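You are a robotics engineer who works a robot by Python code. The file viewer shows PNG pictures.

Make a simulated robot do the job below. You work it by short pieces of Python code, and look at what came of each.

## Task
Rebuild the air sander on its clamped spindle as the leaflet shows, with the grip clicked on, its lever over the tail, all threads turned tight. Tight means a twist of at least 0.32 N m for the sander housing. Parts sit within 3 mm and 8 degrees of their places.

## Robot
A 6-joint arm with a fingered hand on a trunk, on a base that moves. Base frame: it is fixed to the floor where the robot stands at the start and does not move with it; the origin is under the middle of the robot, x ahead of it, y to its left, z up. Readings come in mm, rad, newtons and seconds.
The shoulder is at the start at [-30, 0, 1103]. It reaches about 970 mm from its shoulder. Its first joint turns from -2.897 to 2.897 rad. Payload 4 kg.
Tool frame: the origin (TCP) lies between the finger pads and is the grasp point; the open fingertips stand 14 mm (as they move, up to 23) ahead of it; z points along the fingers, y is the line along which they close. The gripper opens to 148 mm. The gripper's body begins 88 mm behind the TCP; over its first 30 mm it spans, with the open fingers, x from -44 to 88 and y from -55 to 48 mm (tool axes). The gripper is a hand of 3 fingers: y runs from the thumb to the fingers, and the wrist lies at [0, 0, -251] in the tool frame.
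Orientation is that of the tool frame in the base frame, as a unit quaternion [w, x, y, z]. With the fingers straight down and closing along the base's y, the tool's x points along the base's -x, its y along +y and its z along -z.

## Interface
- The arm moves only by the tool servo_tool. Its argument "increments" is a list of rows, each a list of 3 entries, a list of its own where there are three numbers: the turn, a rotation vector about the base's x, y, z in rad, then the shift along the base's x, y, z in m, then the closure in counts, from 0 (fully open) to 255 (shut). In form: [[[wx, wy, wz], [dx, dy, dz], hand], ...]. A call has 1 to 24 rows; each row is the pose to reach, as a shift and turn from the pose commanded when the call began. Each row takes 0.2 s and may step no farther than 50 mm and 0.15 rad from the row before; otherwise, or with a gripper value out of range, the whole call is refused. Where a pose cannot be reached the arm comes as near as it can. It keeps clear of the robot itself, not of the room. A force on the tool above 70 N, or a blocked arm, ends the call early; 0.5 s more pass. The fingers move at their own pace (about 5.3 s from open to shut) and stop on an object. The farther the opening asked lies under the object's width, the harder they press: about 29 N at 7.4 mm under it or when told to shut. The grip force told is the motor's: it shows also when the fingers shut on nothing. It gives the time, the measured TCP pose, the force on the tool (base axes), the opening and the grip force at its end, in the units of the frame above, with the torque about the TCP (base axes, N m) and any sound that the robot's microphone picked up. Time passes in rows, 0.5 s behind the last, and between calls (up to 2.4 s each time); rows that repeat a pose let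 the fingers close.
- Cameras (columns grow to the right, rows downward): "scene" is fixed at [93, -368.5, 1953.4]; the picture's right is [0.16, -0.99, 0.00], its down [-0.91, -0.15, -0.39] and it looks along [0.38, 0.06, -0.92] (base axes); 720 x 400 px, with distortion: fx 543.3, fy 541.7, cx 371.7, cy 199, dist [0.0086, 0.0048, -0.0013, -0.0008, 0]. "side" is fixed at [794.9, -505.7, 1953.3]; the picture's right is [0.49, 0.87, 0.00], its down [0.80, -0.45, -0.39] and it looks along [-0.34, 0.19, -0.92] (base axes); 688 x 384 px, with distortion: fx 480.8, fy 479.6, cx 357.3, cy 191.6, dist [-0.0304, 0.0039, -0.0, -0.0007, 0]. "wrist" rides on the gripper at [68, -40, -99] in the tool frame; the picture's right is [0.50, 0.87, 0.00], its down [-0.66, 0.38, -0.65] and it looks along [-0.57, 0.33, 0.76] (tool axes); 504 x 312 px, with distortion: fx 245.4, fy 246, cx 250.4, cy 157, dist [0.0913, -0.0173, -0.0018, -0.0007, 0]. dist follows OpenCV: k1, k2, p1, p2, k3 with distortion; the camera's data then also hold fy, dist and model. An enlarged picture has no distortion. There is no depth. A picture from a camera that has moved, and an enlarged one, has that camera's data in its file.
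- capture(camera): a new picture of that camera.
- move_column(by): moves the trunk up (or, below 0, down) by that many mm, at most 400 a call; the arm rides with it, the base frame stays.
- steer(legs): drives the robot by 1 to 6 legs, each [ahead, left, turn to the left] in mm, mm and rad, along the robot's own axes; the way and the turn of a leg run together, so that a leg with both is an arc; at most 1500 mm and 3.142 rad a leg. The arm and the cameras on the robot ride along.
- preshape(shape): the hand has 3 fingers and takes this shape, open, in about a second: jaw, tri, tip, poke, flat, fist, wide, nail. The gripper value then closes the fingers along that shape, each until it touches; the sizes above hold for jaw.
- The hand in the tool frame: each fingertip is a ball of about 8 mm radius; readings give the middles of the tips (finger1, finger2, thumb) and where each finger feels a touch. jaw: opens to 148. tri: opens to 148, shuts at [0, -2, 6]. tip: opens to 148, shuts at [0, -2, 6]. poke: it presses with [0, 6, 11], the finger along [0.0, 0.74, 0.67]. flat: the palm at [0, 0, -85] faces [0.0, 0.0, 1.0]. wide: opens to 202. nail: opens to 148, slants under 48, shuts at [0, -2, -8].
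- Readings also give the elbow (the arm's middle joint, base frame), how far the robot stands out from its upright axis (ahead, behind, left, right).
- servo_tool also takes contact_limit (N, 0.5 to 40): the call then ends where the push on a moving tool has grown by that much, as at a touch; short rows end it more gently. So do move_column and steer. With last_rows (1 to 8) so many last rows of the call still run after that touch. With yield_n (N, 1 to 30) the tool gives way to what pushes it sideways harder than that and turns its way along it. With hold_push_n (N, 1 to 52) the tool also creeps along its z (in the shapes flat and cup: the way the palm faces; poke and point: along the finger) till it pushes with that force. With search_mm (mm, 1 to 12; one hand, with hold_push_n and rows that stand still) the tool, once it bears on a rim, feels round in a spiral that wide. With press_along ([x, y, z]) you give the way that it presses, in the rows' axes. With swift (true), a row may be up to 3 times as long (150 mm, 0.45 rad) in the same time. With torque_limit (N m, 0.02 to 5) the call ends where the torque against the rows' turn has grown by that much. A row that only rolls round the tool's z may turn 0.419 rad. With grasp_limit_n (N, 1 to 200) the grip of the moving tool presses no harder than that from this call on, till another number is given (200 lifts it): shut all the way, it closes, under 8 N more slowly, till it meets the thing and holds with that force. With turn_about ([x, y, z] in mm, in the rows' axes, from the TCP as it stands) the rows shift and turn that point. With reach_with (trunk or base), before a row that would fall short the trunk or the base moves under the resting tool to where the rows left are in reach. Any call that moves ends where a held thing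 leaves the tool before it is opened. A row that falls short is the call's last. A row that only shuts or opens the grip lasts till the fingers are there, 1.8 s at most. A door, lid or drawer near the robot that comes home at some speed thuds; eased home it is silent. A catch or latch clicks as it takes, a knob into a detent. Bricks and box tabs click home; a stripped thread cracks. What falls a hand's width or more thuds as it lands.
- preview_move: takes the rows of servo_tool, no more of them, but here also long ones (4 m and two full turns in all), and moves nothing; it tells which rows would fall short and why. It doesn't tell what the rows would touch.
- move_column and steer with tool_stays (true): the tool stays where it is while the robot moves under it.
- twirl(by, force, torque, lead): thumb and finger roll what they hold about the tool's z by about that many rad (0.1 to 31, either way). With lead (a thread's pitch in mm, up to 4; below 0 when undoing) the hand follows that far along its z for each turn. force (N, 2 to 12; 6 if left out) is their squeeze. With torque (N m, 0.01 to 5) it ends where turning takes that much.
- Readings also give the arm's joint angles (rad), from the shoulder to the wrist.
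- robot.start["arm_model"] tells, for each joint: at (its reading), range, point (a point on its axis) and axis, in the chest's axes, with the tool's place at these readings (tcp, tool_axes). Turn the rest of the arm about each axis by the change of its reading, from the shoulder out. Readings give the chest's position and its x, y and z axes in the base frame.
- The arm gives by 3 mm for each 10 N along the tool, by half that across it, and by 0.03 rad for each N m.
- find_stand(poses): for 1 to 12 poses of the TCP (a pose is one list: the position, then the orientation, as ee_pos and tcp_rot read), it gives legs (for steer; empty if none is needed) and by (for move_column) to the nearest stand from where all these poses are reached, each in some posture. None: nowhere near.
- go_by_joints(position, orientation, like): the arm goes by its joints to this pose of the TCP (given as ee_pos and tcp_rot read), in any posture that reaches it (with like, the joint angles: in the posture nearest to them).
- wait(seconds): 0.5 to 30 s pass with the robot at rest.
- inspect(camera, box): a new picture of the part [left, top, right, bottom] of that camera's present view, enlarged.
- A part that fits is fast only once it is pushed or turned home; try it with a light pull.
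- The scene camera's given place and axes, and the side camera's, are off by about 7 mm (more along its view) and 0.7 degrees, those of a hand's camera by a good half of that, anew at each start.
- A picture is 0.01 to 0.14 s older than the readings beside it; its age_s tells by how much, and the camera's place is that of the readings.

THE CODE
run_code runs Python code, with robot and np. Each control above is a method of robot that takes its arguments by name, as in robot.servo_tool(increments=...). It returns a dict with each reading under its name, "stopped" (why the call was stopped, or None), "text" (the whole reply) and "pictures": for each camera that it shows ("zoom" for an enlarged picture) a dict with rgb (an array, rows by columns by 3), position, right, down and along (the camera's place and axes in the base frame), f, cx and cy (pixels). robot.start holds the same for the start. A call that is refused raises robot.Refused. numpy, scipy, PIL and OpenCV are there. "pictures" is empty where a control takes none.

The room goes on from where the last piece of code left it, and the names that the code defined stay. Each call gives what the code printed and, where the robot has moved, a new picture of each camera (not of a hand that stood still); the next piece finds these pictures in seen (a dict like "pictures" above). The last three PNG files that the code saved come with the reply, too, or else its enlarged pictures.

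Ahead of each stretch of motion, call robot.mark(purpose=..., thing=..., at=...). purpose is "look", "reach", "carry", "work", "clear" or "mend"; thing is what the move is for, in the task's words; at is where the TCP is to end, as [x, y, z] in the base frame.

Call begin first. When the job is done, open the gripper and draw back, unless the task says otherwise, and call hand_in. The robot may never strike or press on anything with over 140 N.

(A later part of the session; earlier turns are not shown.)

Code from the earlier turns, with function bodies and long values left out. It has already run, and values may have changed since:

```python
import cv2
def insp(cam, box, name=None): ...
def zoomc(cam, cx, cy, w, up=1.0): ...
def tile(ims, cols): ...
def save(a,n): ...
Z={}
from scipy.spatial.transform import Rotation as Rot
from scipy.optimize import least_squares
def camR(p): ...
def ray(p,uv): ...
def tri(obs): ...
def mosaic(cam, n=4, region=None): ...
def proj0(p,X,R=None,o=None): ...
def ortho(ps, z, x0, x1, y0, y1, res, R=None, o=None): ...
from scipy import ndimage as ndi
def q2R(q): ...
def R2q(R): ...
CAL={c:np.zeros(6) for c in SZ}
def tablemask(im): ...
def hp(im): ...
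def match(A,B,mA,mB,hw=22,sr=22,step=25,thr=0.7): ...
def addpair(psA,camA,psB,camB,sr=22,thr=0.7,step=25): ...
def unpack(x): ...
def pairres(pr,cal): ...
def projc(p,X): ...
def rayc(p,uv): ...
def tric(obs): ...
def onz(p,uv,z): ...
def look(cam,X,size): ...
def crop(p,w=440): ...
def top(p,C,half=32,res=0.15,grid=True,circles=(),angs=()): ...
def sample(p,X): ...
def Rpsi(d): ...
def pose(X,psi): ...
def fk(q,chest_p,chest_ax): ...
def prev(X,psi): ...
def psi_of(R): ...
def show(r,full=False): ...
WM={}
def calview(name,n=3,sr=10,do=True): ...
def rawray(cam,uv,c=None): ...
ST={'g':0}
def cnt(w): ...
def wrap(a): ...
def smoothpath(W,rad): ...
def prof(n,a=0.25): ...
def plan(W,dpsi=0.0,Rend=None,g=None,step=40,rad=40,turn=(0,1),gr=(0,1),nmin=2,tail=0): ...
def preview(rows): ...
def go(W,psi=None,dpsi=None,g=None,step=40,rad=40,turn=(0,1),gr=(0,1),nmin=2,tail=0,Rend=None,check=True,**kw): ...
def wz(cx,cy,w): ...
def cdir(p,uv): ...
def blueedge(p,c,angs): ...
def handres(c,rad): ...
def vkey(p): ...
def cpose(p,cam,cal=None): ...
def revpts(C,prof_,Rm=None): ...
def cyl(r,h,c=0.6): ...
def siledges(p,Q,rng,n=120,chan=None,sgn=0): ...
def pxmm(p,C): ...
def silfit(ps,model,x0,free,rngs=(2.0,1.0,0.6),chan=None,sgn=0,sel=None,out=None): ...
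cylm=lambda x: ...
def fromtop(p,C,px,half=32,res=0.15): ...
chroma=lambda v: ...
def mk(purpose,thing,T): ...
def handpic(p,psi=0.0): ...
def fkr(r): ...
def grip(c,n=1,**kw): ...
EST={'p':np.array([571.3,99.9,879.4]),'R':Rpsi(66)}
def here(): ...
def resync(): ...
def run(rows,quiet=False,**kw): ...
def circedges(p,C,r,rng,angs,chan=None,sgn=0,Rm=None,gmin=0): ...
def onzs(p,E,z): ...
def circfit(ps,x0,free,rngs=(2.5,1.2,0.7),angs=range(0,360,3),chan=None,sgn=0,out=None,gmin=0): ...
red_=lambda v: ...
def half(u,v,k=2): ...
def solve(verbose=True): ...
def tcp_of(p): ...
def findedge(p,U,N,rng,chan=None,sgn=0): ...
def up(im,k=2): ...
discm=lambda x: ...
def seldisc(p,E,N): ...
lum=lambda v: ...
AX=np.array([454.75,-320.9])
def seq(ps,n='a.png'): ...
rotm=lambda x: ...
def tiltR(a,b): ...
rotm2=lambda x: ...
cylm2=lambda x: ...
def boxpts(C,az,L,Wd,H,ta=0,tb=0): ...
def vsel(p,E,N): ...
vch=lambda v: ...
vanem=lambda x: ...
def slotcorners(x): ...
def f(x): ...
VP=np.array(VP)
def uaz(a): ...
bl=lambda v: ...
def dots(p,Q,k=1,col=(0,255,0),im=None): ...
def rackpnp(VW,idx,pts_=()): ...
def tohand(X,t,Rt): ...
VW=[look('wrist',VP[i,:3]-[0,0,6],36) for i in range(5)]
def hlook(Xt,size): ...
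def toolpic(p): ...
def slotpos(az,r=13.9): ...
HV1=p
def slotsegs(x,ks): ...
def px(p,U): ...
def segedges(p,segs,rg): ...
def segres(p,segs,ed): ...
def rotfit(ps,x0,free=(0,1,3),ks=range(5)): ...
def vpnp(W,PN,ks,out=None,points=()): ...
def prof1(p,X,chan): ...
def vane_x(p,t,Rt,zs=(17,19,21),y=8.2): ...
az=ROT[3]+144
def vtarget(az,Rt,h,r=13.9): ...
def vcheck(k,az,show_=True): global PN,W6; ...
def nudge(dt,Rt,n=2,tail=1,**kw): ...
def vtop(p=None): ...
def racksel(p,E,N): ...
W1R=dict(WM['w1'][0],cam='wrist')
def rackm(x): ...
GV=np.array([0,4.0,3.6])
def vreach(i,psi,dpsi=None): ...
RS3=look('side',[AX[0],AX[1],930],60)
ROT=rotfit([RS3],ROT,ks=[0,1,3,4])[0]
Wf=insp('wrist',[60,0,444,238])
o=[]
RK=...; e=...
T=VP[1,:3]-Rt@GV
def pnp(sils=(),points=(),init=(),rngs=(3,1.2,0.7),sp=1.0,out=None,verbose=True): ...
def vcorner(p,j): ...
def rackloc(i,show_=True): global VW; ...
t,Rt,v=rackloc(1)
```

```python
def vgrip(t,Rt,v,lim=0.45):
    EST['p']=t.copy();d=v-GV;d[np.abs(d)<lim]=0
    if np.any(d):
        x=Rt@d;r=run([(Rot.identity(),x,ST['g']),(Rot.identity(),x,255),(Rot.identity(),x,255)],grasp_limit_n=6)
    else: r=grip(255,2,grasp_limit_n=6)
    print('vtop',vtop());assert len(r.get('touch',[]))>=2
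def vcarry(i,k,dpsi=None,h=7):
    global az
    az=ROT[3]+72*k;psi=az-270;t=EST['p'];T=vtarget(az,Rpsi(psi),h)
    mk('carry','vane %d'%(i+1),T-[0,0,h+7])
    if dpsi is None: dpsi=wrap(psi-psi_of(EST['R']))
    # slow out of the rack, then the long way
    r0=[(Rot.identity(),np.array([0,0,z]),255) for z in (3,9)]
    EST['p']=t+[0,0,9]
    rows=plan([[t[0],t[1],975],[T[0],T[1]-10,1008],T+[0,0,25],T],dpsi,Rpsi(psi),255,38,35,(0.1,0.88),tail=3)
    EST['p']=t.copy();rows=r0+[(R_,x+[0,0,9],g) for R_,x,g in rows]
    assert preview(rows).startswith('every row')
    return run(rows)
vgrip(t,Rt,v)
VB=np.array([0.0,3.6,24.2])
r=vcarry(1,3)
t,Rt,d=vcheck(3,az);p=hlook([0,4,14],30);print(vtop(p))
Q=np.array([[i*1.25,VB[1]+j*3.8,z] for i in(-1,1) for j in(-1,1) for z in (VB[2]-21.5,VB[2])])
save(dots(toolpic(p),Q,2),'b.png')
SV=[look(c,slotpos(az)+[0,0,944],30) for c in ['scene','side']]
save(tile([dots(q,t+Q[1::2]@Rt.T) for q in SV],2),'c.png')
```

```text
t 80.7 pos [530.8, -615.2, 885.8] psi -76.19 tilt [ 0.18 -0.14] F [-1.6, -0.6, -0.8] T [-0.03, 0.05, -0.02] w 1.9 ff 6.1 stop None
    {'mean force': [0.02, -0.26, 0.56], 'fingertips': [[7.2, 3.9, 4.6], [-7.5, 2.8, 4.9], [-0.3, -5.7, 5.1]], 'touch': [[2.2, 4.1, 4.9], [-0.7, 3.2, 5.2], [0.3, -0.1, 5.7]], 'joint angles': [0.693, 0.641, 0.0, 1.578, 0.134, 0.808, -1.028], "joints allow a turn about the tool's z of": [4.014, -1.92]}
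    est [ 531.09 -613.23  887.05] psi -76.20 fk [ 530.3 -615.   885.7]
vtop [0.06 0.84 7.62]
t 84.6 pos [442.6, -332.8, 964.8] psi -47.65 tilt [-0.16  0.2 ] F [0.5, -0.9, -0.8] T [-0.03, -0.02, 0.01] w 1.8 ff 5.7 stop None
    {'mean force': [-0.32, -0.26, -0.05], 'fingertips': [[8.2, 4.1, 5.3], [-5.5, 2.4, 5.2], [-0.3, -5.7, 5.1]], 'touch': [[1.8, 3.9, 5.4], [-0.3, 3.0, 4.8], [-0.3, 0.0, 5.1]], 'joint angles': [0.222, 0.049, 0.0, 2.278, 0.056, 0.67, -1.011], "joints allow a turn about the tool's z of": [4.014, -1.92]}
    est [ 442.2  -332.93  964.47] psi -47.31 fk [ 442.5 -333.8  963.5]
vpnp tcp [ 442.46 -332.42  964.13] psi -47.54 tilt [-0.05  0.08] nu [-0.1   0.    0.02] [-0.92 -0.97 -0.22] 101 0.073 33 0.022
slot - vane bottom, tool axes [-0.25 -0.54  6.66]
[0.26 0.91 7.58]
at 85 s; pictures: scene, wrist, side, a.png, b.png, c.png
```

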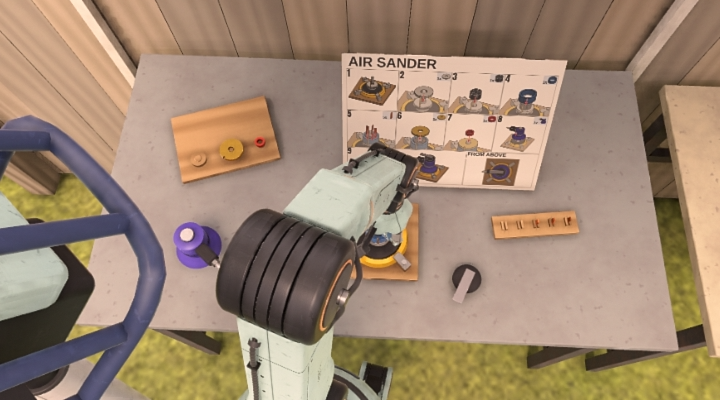

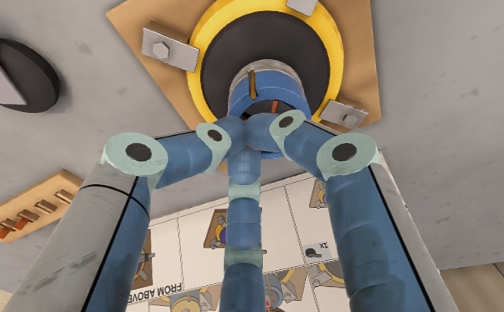

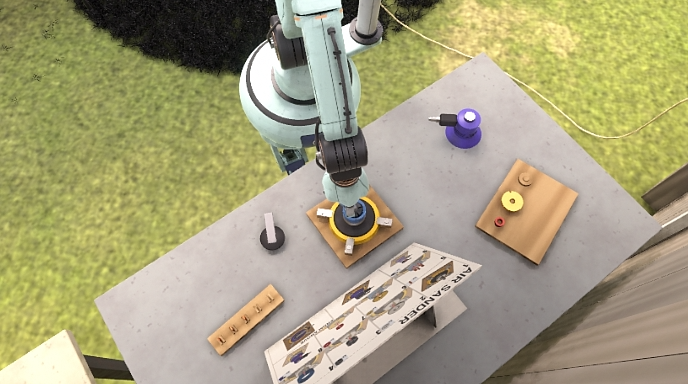

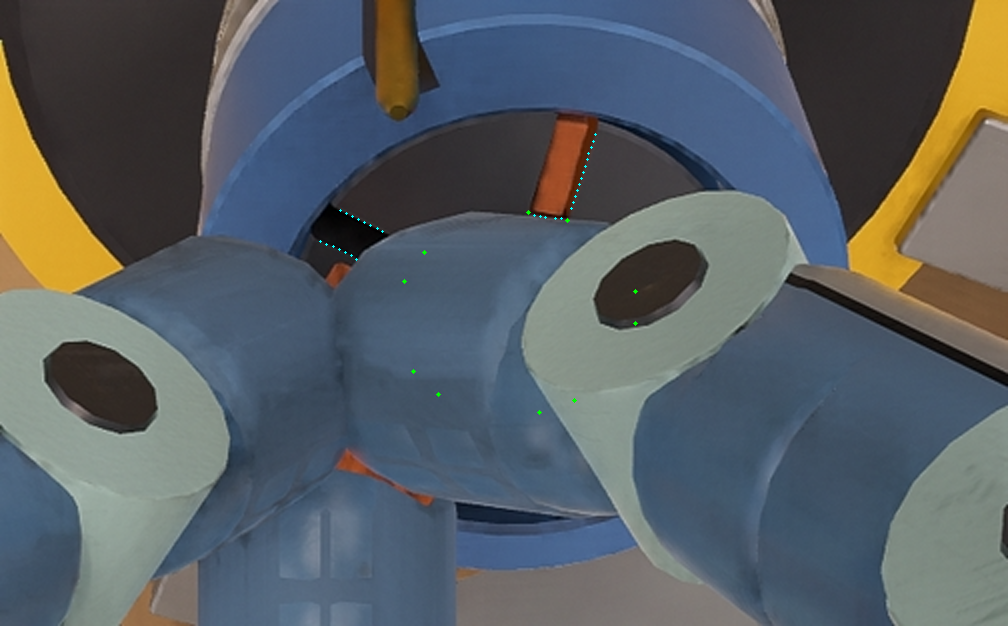

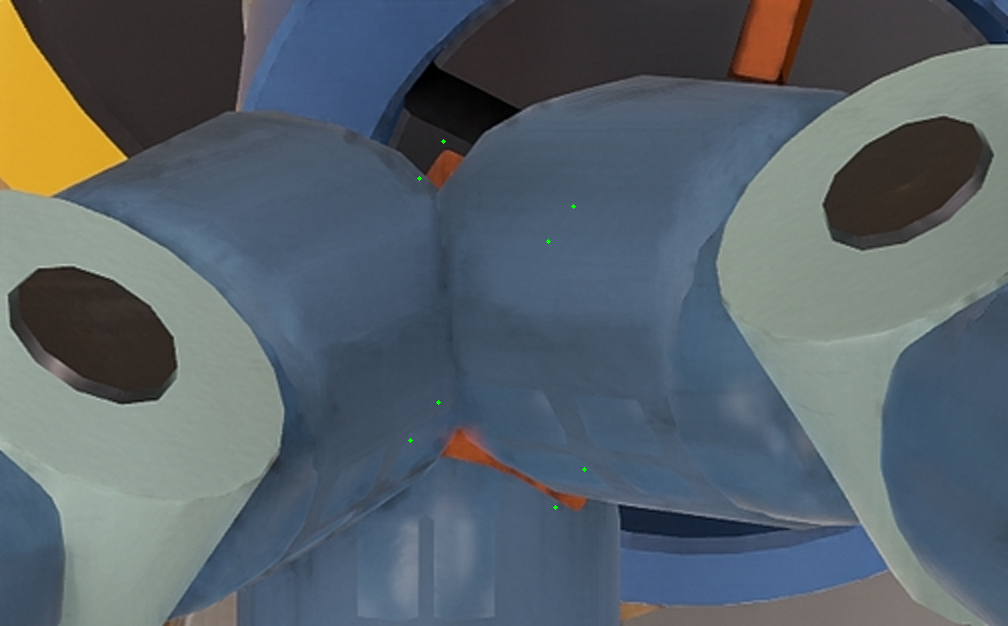

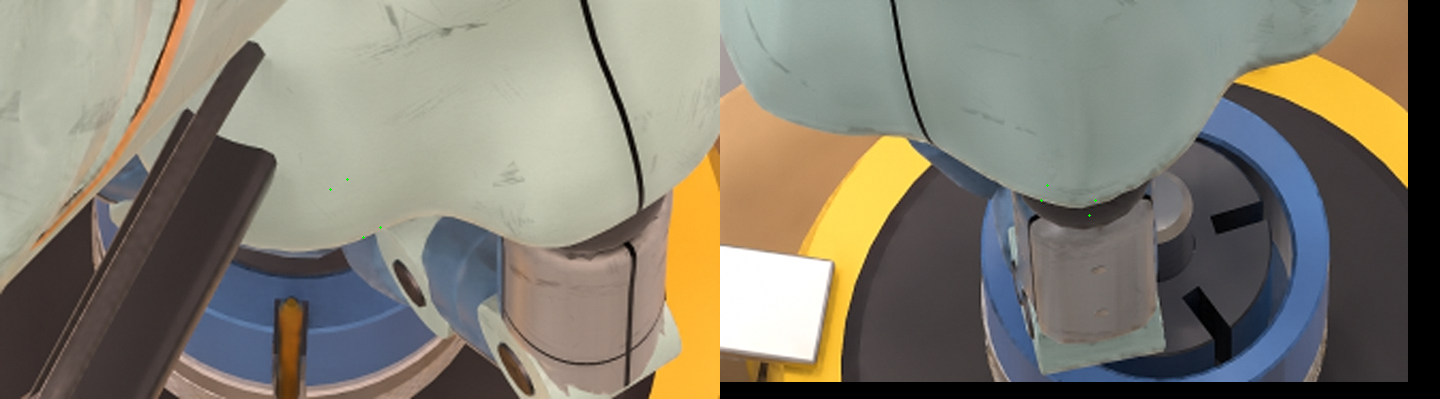

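```python
def vcorners(p):
    im=up(p['rgb'],4).astype(float);m=(im[...,0]-im[...,2]>40)&(im[...,0]>1.45*im[...,1]);tp=toolpic(p);out=[]
    l,n=ndi.label(m);v,u=np.nonzero(l)
    for Xg,z,sg in [([0,0.8,23.5],23.5,(1,-1)),([0,7.5,2.5],2.5,(-1,1))]:
        c=projc(tp,np.array(Xg,float))*4+1.5;dd=(u-c[0])**2+(v-c[1])**2;i=dd.argmin()
        if dd[i]>(2.5*4*10)**2: out.append(None);continue
        vv,uu=np.nonzero(l==l[v[i],u[i]]);X=onzs(tp,np.c_[uu-1.5,vv-1.5]/4,z)
        yb=sg[1]*np.percentile(sg[1]*X[:,1],99.5);s=np.abs(X[:,1]-yb)<1.5;xb=sg[0]*np.percentile(sg[0]*X[s,0],99.5)
        out.append(rayc(tp,projc(tp,np.array([xb,yb,z]))))
    return out
def vpose(p,zs=(1.5,2,2.5,3,3.5)):
    b,tt=vcorners(p)
    for z in zs:
        f=lambda r,z:None if r is None else r[0]+r[1]*(z-r[0][2])/r[1][2]
        B=f(b,z+21.5-0.1);T_=f(tt,z+0.1)
        print('ztop',z,'top c',None if T_ is None else (T_[:2]+[1.15,-3.7]).round(2),'bottom c',None if B is None else (B[:2]+[-1.15,3.7]).round(2))
vpose(HV1,(0.5,1,1.5));vpose(p)
```

```text
ztop 0.5 top c [-0.15  4.88] bottom c None
ztop 1 top c [-0.5   5.11] bottom c None
ztop 1.5 top c [-0.85  5.34] bottom c None
ztop 1.5 top c [0.98 4.19] bottom c [0.51 3.33]
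ztop 2 top c [0.64 4.41] bottom c [0.24 3.48]
ztop 2.5 top c [0.29 4.64] bottom c [-0.04  3.63]
ztop 3 top c [-0.05  4.86] bottom c [-0.31  3.78]
ztop 3.5 top c [-0.39  5.09] bottom c [-0.59  3.93]
at 85 s; pictures: none, as the robot has not moved
```

```python
cc=robot.capture(camera='wrist');print([k for k in cc])
VB=np.array([-0.04,3.75,24.0])
def vapproach(k,t,Rt,h=1.1,r_=13.9):
    EST['p']=t.copy();T=vtarget(az,Rt,h,r_)
    go([T+[0,0,(t[2]-T[2])*0.55],T],step=3,rad=2,tail=2,check=False)
    return vcheck(k,az)
t,Rt,d=vapproach(3,t,Rt)
vpose(hlook([0,4,14],30),(2.5,))
```

```text
['stopped', 'text', 'taken', 'pictures']
4 rows to [ 442.08 -333.03  958.37]
t 85.5 pos [441.7, -334.2, 957.9] psi -47.65 tilt [-0.16  0.2 ] F [-0.2, -0.1, -0.4] T [0.01, 0.01, 0.02] w 1.8 ff 5.7 stop None
    {'mean force': [-0.36, -0.09, 0.08], 'fingertips': [[8.2, 4.1, 5.3], [-5.5, 2.4, 5.2], [-0.3, -5.7, 5.1]], 'touch': [[2.1, 3.6, 5.6], [-1.6, 3.1, 5.0], [0.4, 0.1, 5.4]], 'joint angles': [0.225, 0.061, 0.0, 2.286, 0.058, 0.651, -1.016], "joints allow a turn about the tool's z of": [4.014, -1.92]}
    est [ 442.08 -333.03  958.37] psi -47.31 fk [ 441.4 -334.8  957.4]
vpnp tcp [ 441.65 -333.39  958.38] psi -47.53 tilt [-0.1   0.15] nu [0.01 0.06 0.03] [ 0.09 -0.79 -0.65] 101 0.038 11 0.054
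slot - vane bottom, tool axes [-0.07  0.56  1.11]
ztop 2.5 top c [0.29 4.64] bottom c [-0.07  3.63]
at 86 s; pictures: scene, wrist, side, a.png
```

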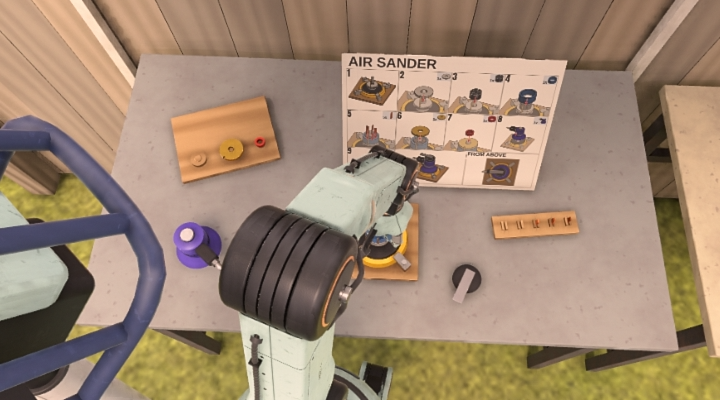

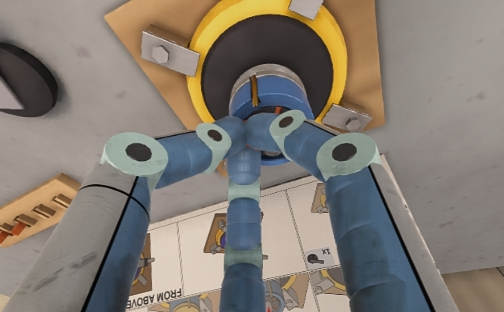

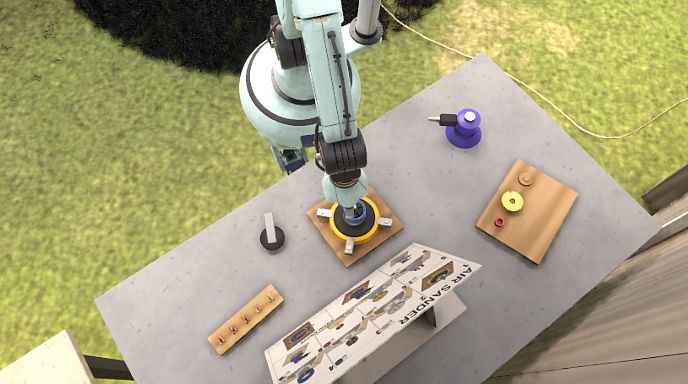

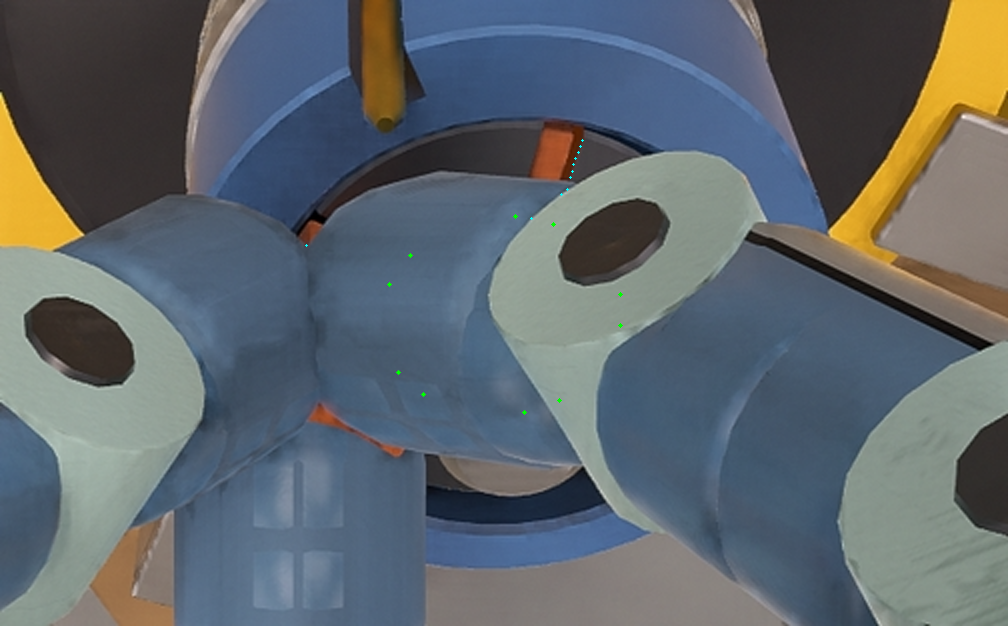

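```python
def vstate():
    b,tt=vcorners(hlook([0,4,14],30));f=lambda r,z:np.full(2,np.nan) if r is None else (r[0]+r[1]*(z-r[0][2])/r[1][2])[:2]
    return f(tt,2.5)
def vinsert(i,k,t,Rt,d):
    EST['p']=t.copy();v0=vstate();h=d[2]
    rows=[(Rot.identity(),Rt@np.array(v),255) for v in [(d[0],d[1]*0.8,h*0.35),(d[0],d[1]*0.8,h+0.4),(d[0],d[1]*0.8,h+1.8),(d[0],d[1]*0.8,h+1.8),(d[0],d[1]*0.8,h+1.8)]]
    r=run(rows);v1=vstate();t,Rt,d=vcheck(k,az);print('top moved',(v1-v0).round(2))
    if np.abs(v1-v0).max()>0.35 or r['mean force'][2]>1.0 or d[2]>-1.0: print('NOT IN');return False,t,Rt,d
    EST['p']=t.copy()
    r=nudge([0,0,t[2]-950.0],Rt,n=3,tail=0,contact_limit=3);v2=vstate();print('top moved',(v2-v0).round(2))
    if np.abs(v2-v0).max()>0.6 or r['stopped']: print('STUCK');return (False,)+vcheck(k,az)
    mk('clear','vane %d'%(i+1),EST['p'])
    grip(cnt(13));save(up(hlook([0,4,16],36)['rgb']),'a.png')
    return True,t,Rt,d
ok,t,Rt,d=vinsert(1,3,t,Rt,d)
```

```text
t 86.6 pos [441.5, -333.9, 955.1] psi -47.65 tilt [-0.16  0.2 ] F [-0.6, 0.9, -0.6] T [0.03, 0.0, 0.0] w 0.5 ff 6.0 stop None
    {'mean force': [-0.19, -0.06, -0.15], 'fingertips': [[8.6, 3.5, 5.0], [-6.2, 2.9, 4.4], [0.0, -6.7, 5.0]], 'touch': [[2.2, 4.8, 6.0], [-0.4, 4.5, 5.0], [0.2, -0.1, 6.0]], 'joint angles': [0.223, 0.066, 0.0, 2.29, 0.058, 0.642, -1.016], "joints allow a turn about the tool's z of": [4.014, -1.92]}
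    est [ 442.02 -333.13  955.47] psi -47.31 fk [ 440.9 -334.   954.7]
vpnp tcp [ 441.45 -333.    955.56] psi -47.61 tilt [-0.11  0.13] nu [-0.02  0.04  0.02] [0.21 0.33 0.99] 94 0.034 4 0.154
slot - vane bottom, tool axes [-0.47  0.45 -1.71]
top moved [ 0.6  -0.24]
NOT IN
at 87 s; pictures: scene, wrist, side, a.png
```

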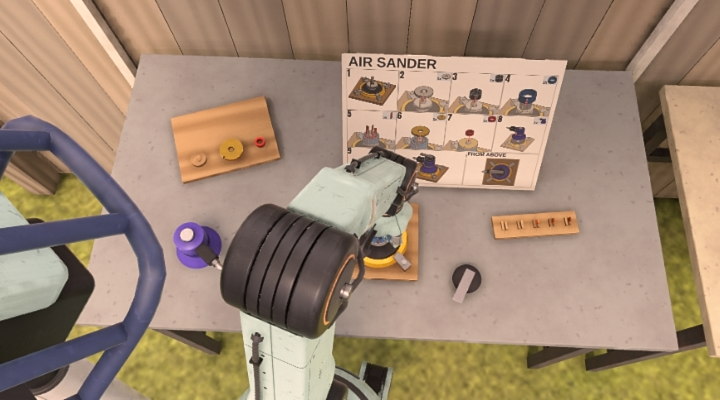

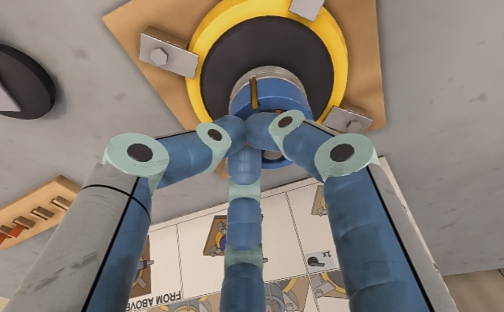

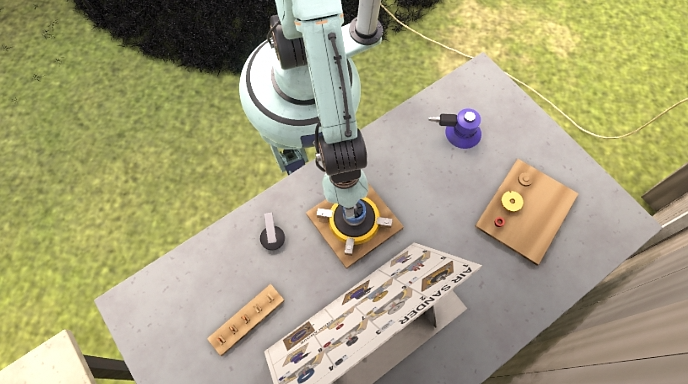

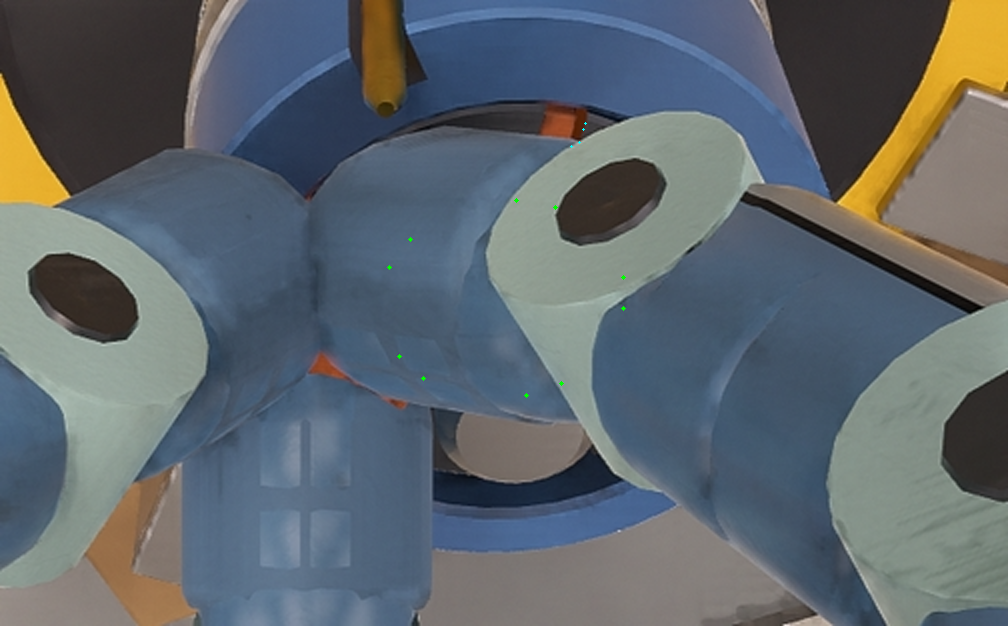

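```python
p2=hlook([0,4,14],30)
save(tile([up(p['rgb'])[100:560,330:680],up(p2['rgb'])[100:560,330:680]],2),'a.png')
```

```text
at 87 s; pictures: a.png
```

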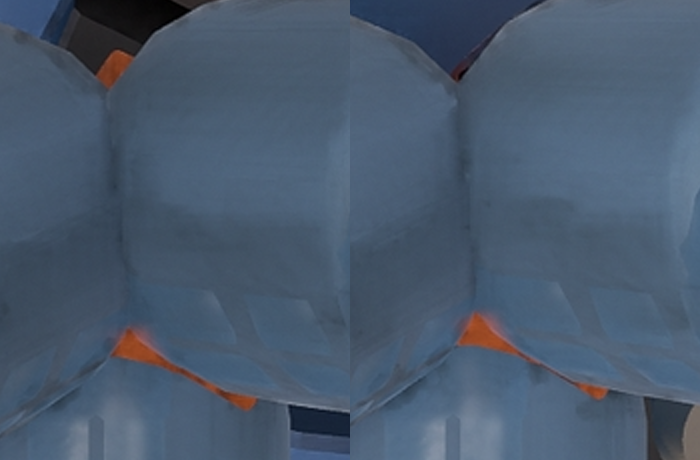

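```python
def vfinish(i,t,Rt,dx=0,dy=0):
    EST['p']=t.copy();v0=vstate()
    r=nudge([dx,dy,t[2]-950.0],Rt,n=3,tail=0,contact_limit=3);v2=vstate();print('top moved',(v2-v0).round(2))
    if ((v2-v0)[0]<-1.0 and (v2-v0)[1]>0.5) or r['stopped']: print('STUCK');save(up(hlook([0,4,16],36)['rgb']),'a.png');return False
    mk('clear','vane %d'%(i+1),EST['p'])
    grip(cnt(13));save(up(hlook([0,4,16],36)['rgb']),'a.png');return True
ok=vfinish(1,t,Rt,-0.6,0.0)
```

```text
t 87.7 pos [441.8, -335.9, 949.7] psi -47.65 tilt [-0.06  0.15] F [-0.1, -0.3, 0.6] T [0.01, -0.01, -0.01] w 0.5 ff 5.6 stop None
    {'fingertips': [[7.1, 3.3, 5.9], [-6.8, 2.7, 4.4], [0.0, -6.7, 5.0]], 'touch': [[1.5, 4.5, 5.4], [-0.9, 3.6, 5.5], [0.1, -0.6, 5.3]], 'joint angles': [0.225, 0.08, 0.0, 2.293, 0.059, 0.623, -1.021], "joints allow a turn about the tool's z of": [4.014, -1.92]}
    est [ 441.85 -333.43  950.  ] psi -47.31 fk [ 441.9 -335.3  949.1]
top moved [-0.63 -0.04]
t 88.8 pos [441.5, -335.9, 949.7] psi -47.65 tilt [-0.16  0.2 ] F [-0.1, 0.3, -0.7] T [0.0, -0.01, -0.02] w 13.1 ff 0.1 stop None
    {'mean force': [0.13, 0.07, -0.18], 'fingertips': [[13.0, 7.7, 6.7], [-11.2, 6.9, 5.8], [0.3, -13.7, 6.0]], 'joint angles': [0.225, 0.08, 0.0, 2.293, 0.059, 0.623, -1.019], "joints allow a turn about the tool's z of": [4.014, -1.92]}
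at 89 s; pictures: scene, wrist, side, a.png
```

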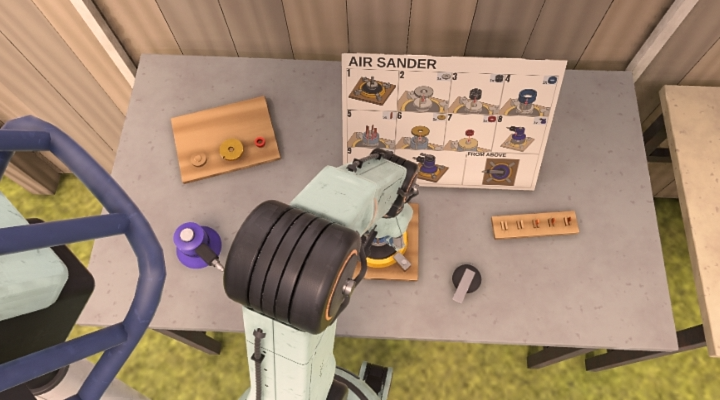

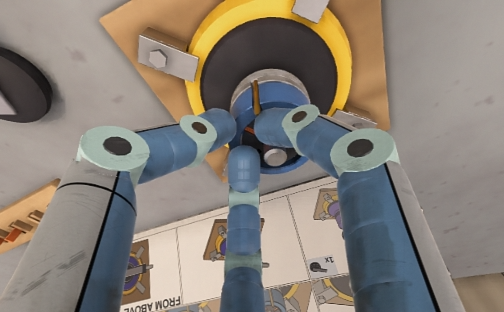

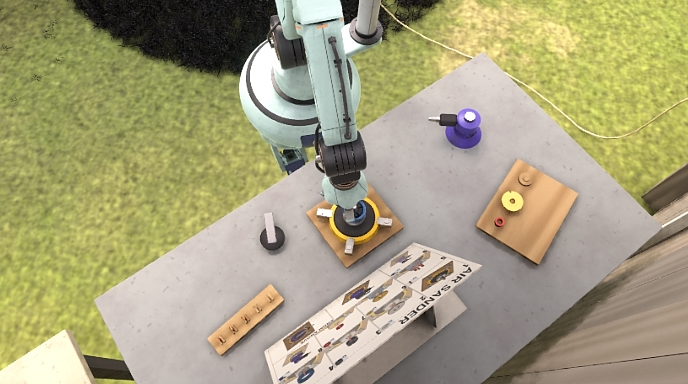

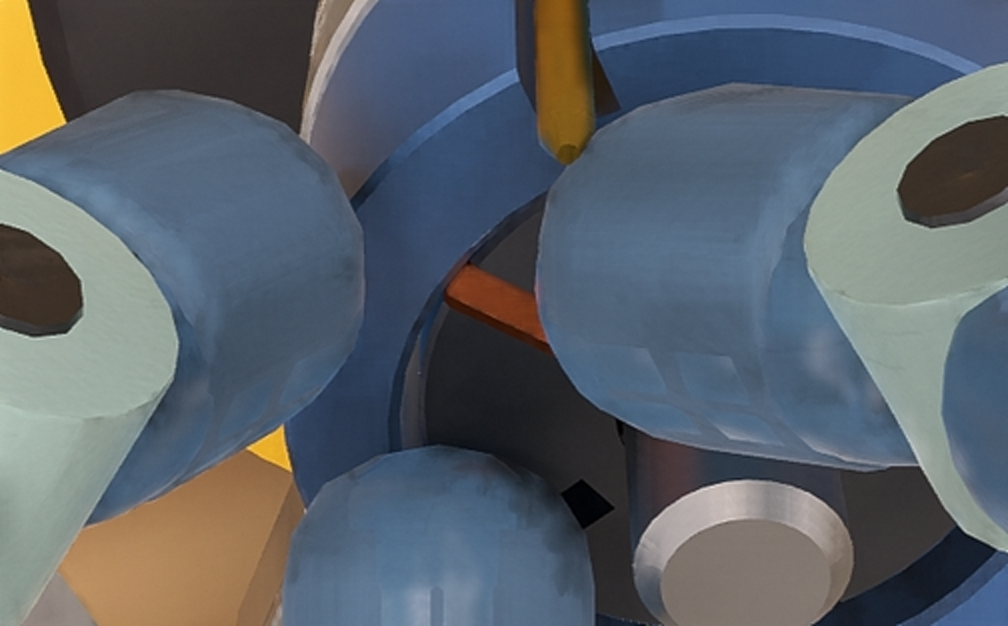

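```python
def vdown(i,t,Rt,v):
    assert np.abs(v[:2]-GV[:2]).max()<3.5 and 12<v[2]<21
    EST['p']=t.copy();T=VP[i,:3]-Rt@GV+[0,0,0.9]
    go([T+[0,0,7],T],g=cnt(14),step=6,rad=4,tail=2,check=False)
    return rackloc(i)
r=vreach(2,-76.2)
t,Rt,v=rackloc(2)
RS3=look('side',[AX[0],AX[1],930],60);x=rotfit([RS3],ROT,ks=[0,1,4]);print(x);ROT=x[0];save(top(RS3,ROT[:3],half=28,res=0.1),'b.png')
t,Rt,v=vdown(2,t,Rt,v)
```

```text
17 rows to [ 538.77 -646.33  900.05]
t 92.3 pos [539.1, -649.2, 900.5] psi -76.35 tilt [0.16 0.02] F [0.0, -0.1, 1.0] T [-0.01, 0.01, -0.03] w 19.3 ff 0.0 stop None
    {'mean force': [-0.29, -0.07, 0.09], 'fingertips': [[15.4, 9.4, 6.0], [-15.0, 8.7, 6.5], [0.5, -16.9, 6.0]], 'joint angles': [0.731, 0.684, 0.0, 1.447, 0.129, 0.899, -1.051], "joints allow a turn about the tool's z of": [4.014, -1.92]}
    est [ 538.77 -646.33  900.05] psi -76.20 fk [ 538.1 -648.5  900.3]
pnp tcp [ 539.4  -646.43  900.97] psi -76.26 tilt [ 0.   -0.23] nu [-0.01 -0.09 -0.13] [ 1.36 -0.65 -1.25] res [(116, 0.04), (98, 0.08), (124, 0.05), (65, 0.09)]
vane top in tool [ 0.32  3.42 17.51]
(array([ 455.03780646, -321.09518031,  933.27      ,    7.00643584,
          9.53      ,    3.07      ]), np.float64(0.013916953879328014), 102)
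5 rows to [ 538.77 -646.31  887.95]
t 93.7 pos [538.5, -649.3, 887.4] psi -76.35 tilt [ 0.18 -0.14] F [0.0, 0.5, 0.2] T [0.0, 0.02, 0.0] w 13.5 ff 0.0 stop None
    {'mean force': [0.19, -0.36, -0.18], 'fingertips': [[12.4, 6.9, 5.7], [-13.1, 7.0, 5.7], [-0.3, -14.5, 5.9]], 'joint angles': [0.73, 0.703, 0.0, 1.452, 0.133, 0.874, -1.054], "joints allow a turn about the tool's z of": [4.014, -1.92]}
    est [ 538.77 -646.31  887.95] psi -76.20 fk [ 538.1 -649.   887.7]
pnp tcp [ 538.69 -646.49  888.6 ] psi -76.25 tilt [ 0.2  -0.21] nu [-0.05  0.04 -0.15] [ 0.97 -0.88  0.16] res [(98, 0.06), (96, 0.09), (126, 0.07), (62, 0.14)]
vane top in tool [0.16 4.1  5.16]
at 94 s; pictures: scene, wrist, side, b.png, a.png
```

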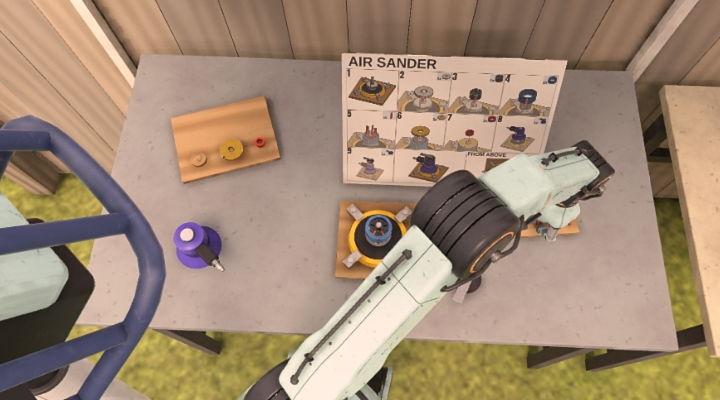

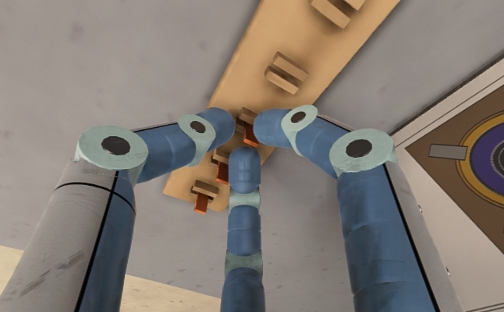

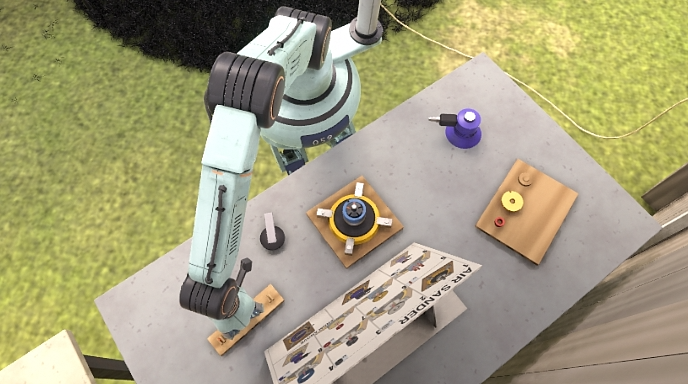

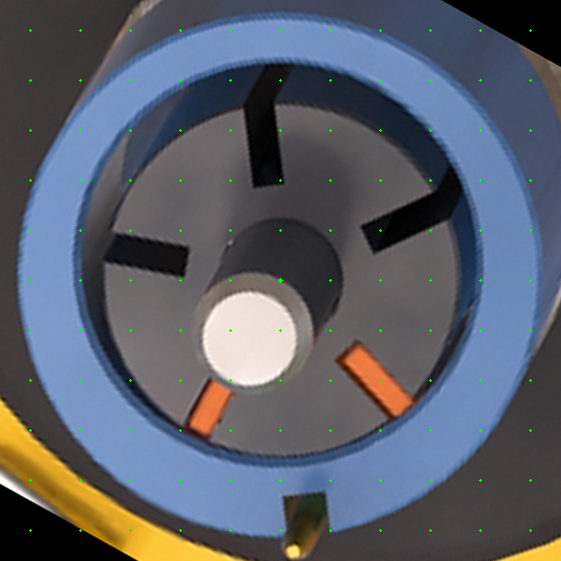

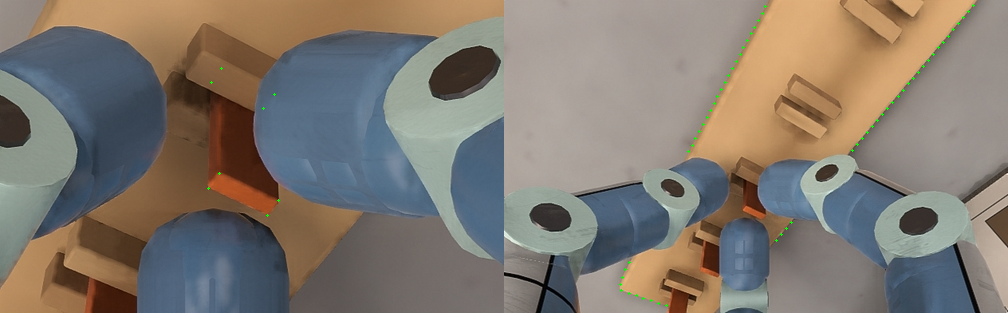

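```python
def rackafter(i):
    idx=list(range(i+1,5));VW={j:look('wrist',VP[j,:3]-[0,0,6],36) for j in idx}
    Wf=insp('wrist',[84,0,420,208]);Wf['cam']='wrist'
    idx=[j for j in idx if 0<projc(VW[j],VP[j,:3])[1]<312]
    sils=[(VW[j],vanem(VP[j]),vch,1,vsel) for j in idx]+[(Wf,rackm(RK),chroma,-1,racksel)]
    t,Rt=pnp(sils,init=[vcorner(VW[idx[-1]],idx[-1])] if idx else (),rngs=(2.5,1.5,0.8,0.5));v=tohand(VP[i,:3],t,Rt);print('rest place of the top in tool',v.round(2));return t,Rt,v
def vshow(k):
    global p
    t,Rt,d=vcheck(k,az);p=hlook([0,4,14],30);vpose(p)
    Q=np.array([[i*1.25+VB[0],VB[1]+j*3.8,z] for i in(-1,1) for j in(-1,1) for z in (VB[2]-21.5,VB[2])])
    save(dots(toolpic(p),Q,2),'b.png');return t,Rt,d
vgrip(t,Rt,v)
t,Rt,v=rackafter(2);EST['p']=t.copy()
r=vcarry(2,4,h=6)
t,Rt,d=vshow(4)
```

```text
t 95.2 pos [538.0, -649.0, 885.2] psi -76.35 tilt [ 0.18 -0.14] F [0.6, 0.4, -0.5] T [-0.02, -0.04, 0.01] w 0.8 ff 5.6 stop None
    {'mean force': [-0.09, 0.14, -0.14], 'fingertips': [[6.7, 4.1, 5.2], [-7.2, 3.3, 4.8], [-0.7, -6.1, 4.4]], 'touch': [[0.6, 2.7, 4.7], [-0.5, 3.1, 5.0], [0.3, -0.3, 4.7]], 'joint angles': [0.73, 0.707, 0.0, 1.454, 0.133, 0.869, -1.054], "joints allow a turn about the tool's z of": [4.014, -1.92]}
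    est [ 538.7  -646.5   887.04] psi -76.20 fk [ 537.3 -648.9  884.8]
vtop [-1.24  0.78  7.87]
pnp tcp [ 538.75 -646.83  885.88] psi -76.21 tilt [ 0.14 -0.14] nu [-0.04 -0.01 -0.04] [ 0.57  0.21 -1.28] res [(83, 0.13), (126, 0.08), (65, 0.09)]
rest place of the top in tool [0.49 4.13 2.44]
t 101.0 pos [461.1, -338.1, 963.7] psi 24.96 tilt [0.11 0.02] F [0.4, -0.3, 0.5] T [-0.02, -0.02, 0.02] w 0.9 ff 5.8 stop None
    {'mean force': [0.4, -0.26, -0.4], 'fingertips': [[6.7, 4.1, 5.2], [-8.1, 3.7, 5.5], [-0.7, -6.1, 4.4]], 'touch': [[0.8, 4.2, 5.3], [-0.6, 4.9, 4.7], [0.3, 0.7, 4.1]], 'joint angles': [0.223, 0.091, 0.0, 2.222, 0.051, 0.682, -2.272], "joints allow a turn about the tool's z of": [5.236, -0.698]}
    est [ 462.46 -337.11  963.27] psi 25.01 fk [ 460.7 -339.2  962.1]
vpnp tcp [ 461.36 -338.22  963.25] psi 24.88 tilt [-0.    0.02] nu [-0.02  0.08  0.05] [-0.54 -0.74 -1.08] 105 0.041 18 0.044
slot - vane bottom, tool axes [-1.45  0.53  5.98]
ztop 1.5 top c [-0.43  4.65] bottom c [-0.56  3.73]
ztop 2 top c [-0.78  4.88] bottom c [-0.84  3.88]
ztop 2.5 top c [-1.13  5.11] bottom c [-1.12  4.03]
ztop 3 top c [-1.48  5.34] bottom c [-1.4   4.18]
ztop 3.5 top c [-1.83  5.56] bottom c [-1.68  4.34]
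at 101 s; pictures: scene, wrist, side, a.png, b.png
```

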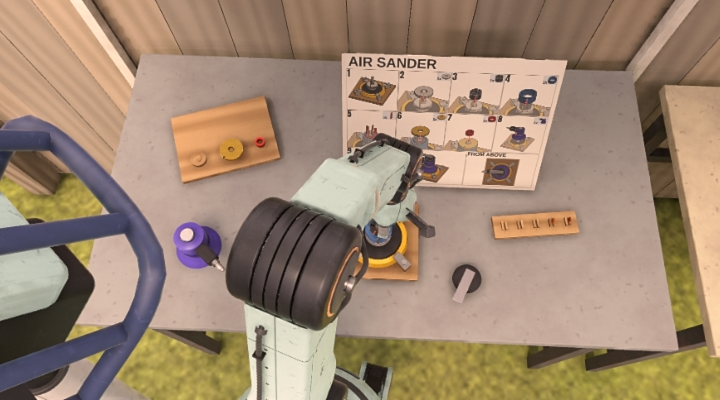

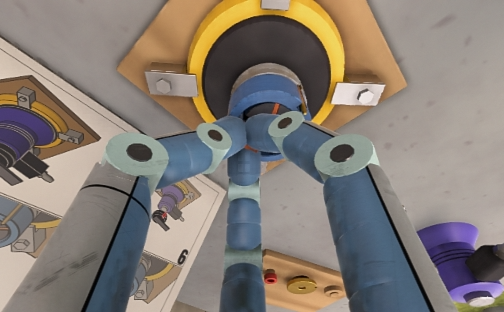

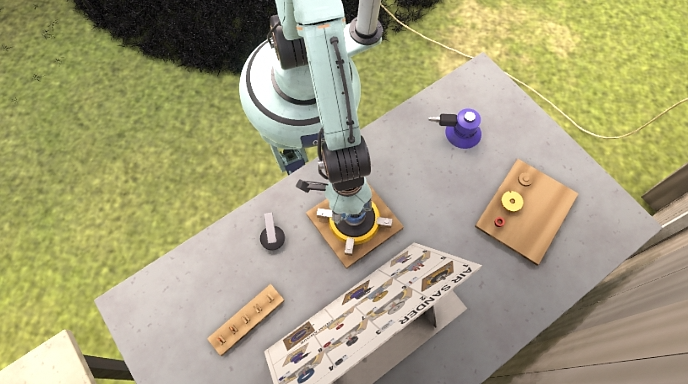

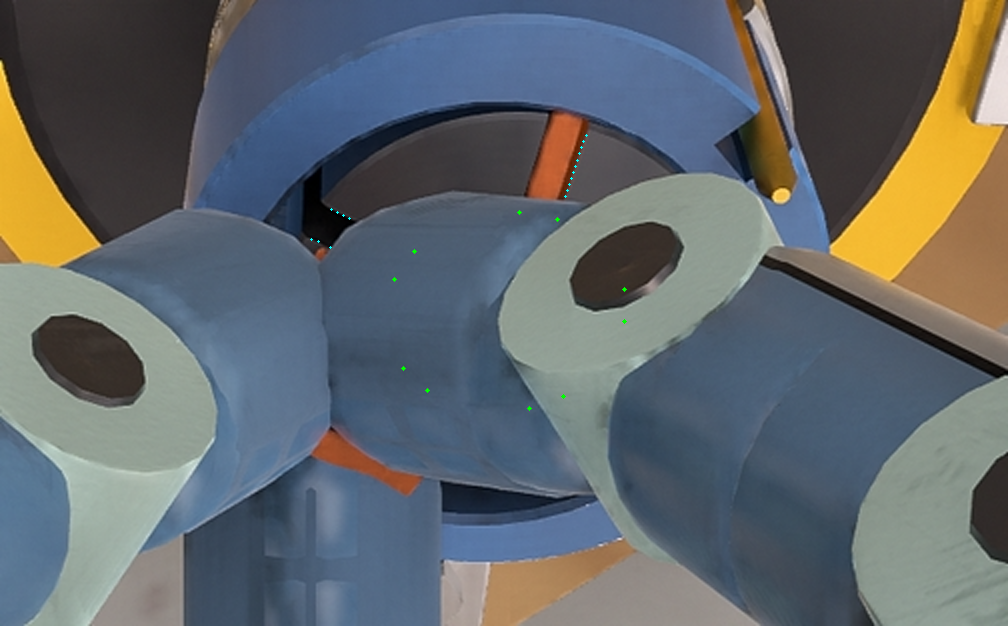

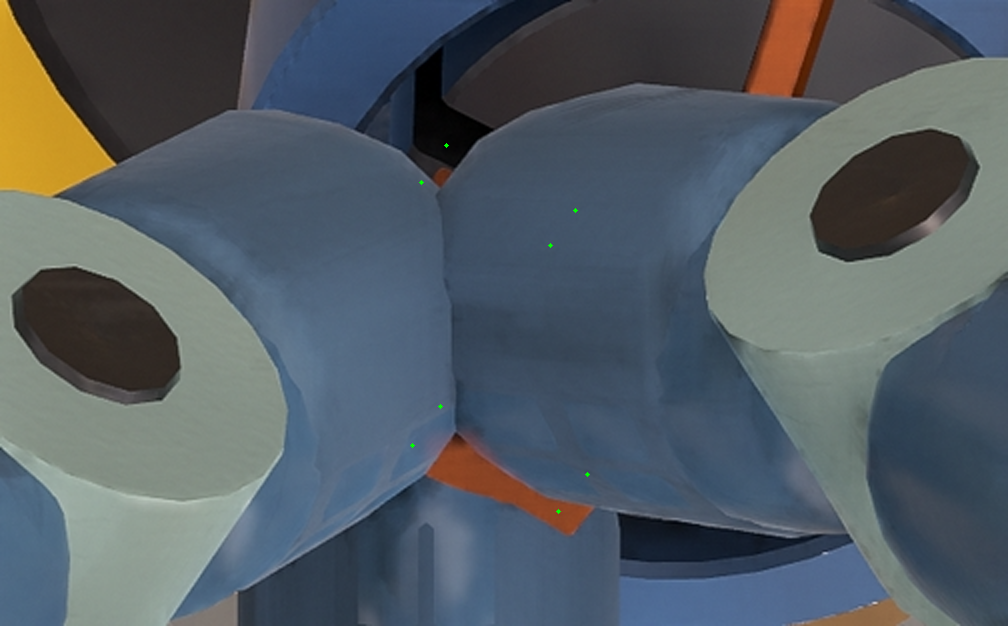

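```python
VB=np.array([-0.55,3.8,23.05])
t,Rt,d=vapproach(4,t,Rt,1.2,14.1)
p=hlook([0,4,14],30);vpose(p,(1.5,));save(up(p['rgb']),'b.png')
```

```text
4 rows to [ 462.1  -337.56  957.52]
t 101.9 pos [461.1, -336.8, 956.4] psi 24.96 tilt [0.11 0.02] F [-0.2, -0.1, 0.4] T [0.02, 0.01, 0.01] w 0.9 ff 5.7 stop None
    {'mean force': [-0.21, 0.02, -0.14], 'fingertips': [[6.7, 4.1, 5.2], [-8.1, 3.7, 5.5], [-0.7, -6.1, 4.4]], 'touch': [[1.1, 4.2, 5.1], [-1.4, 4.1, 5.4], [-0.4, 0.1, 5.7]], 'joint angles': [0.218, 0.105, 0.0, 2.225, 0.051, 0.665, -2.269], "joints allow a turn about the tool's z of": [5.236, -0.698]}
    est [ 462.1  -337.56  957.52] psi 25.01 fk [ 461.7 -337.7  956. ]
vpnp tcp [ 462.38 -336.76  957.18] psi 24.92 tilt [-0.09 -0.1 ] nu [-0.02  0.08  0.04] [ 0.06 -0.05  0.53] 96 0.037 13 0.082
slot - vane bottom, tool axes [ 0.53 -0.38  0.86]
ztop 1.5 top c [-0.43  4.65] bottom c [-0.62  3.83]
at 102 s; pictures: scene, wrist, side, a.png, b.png
```

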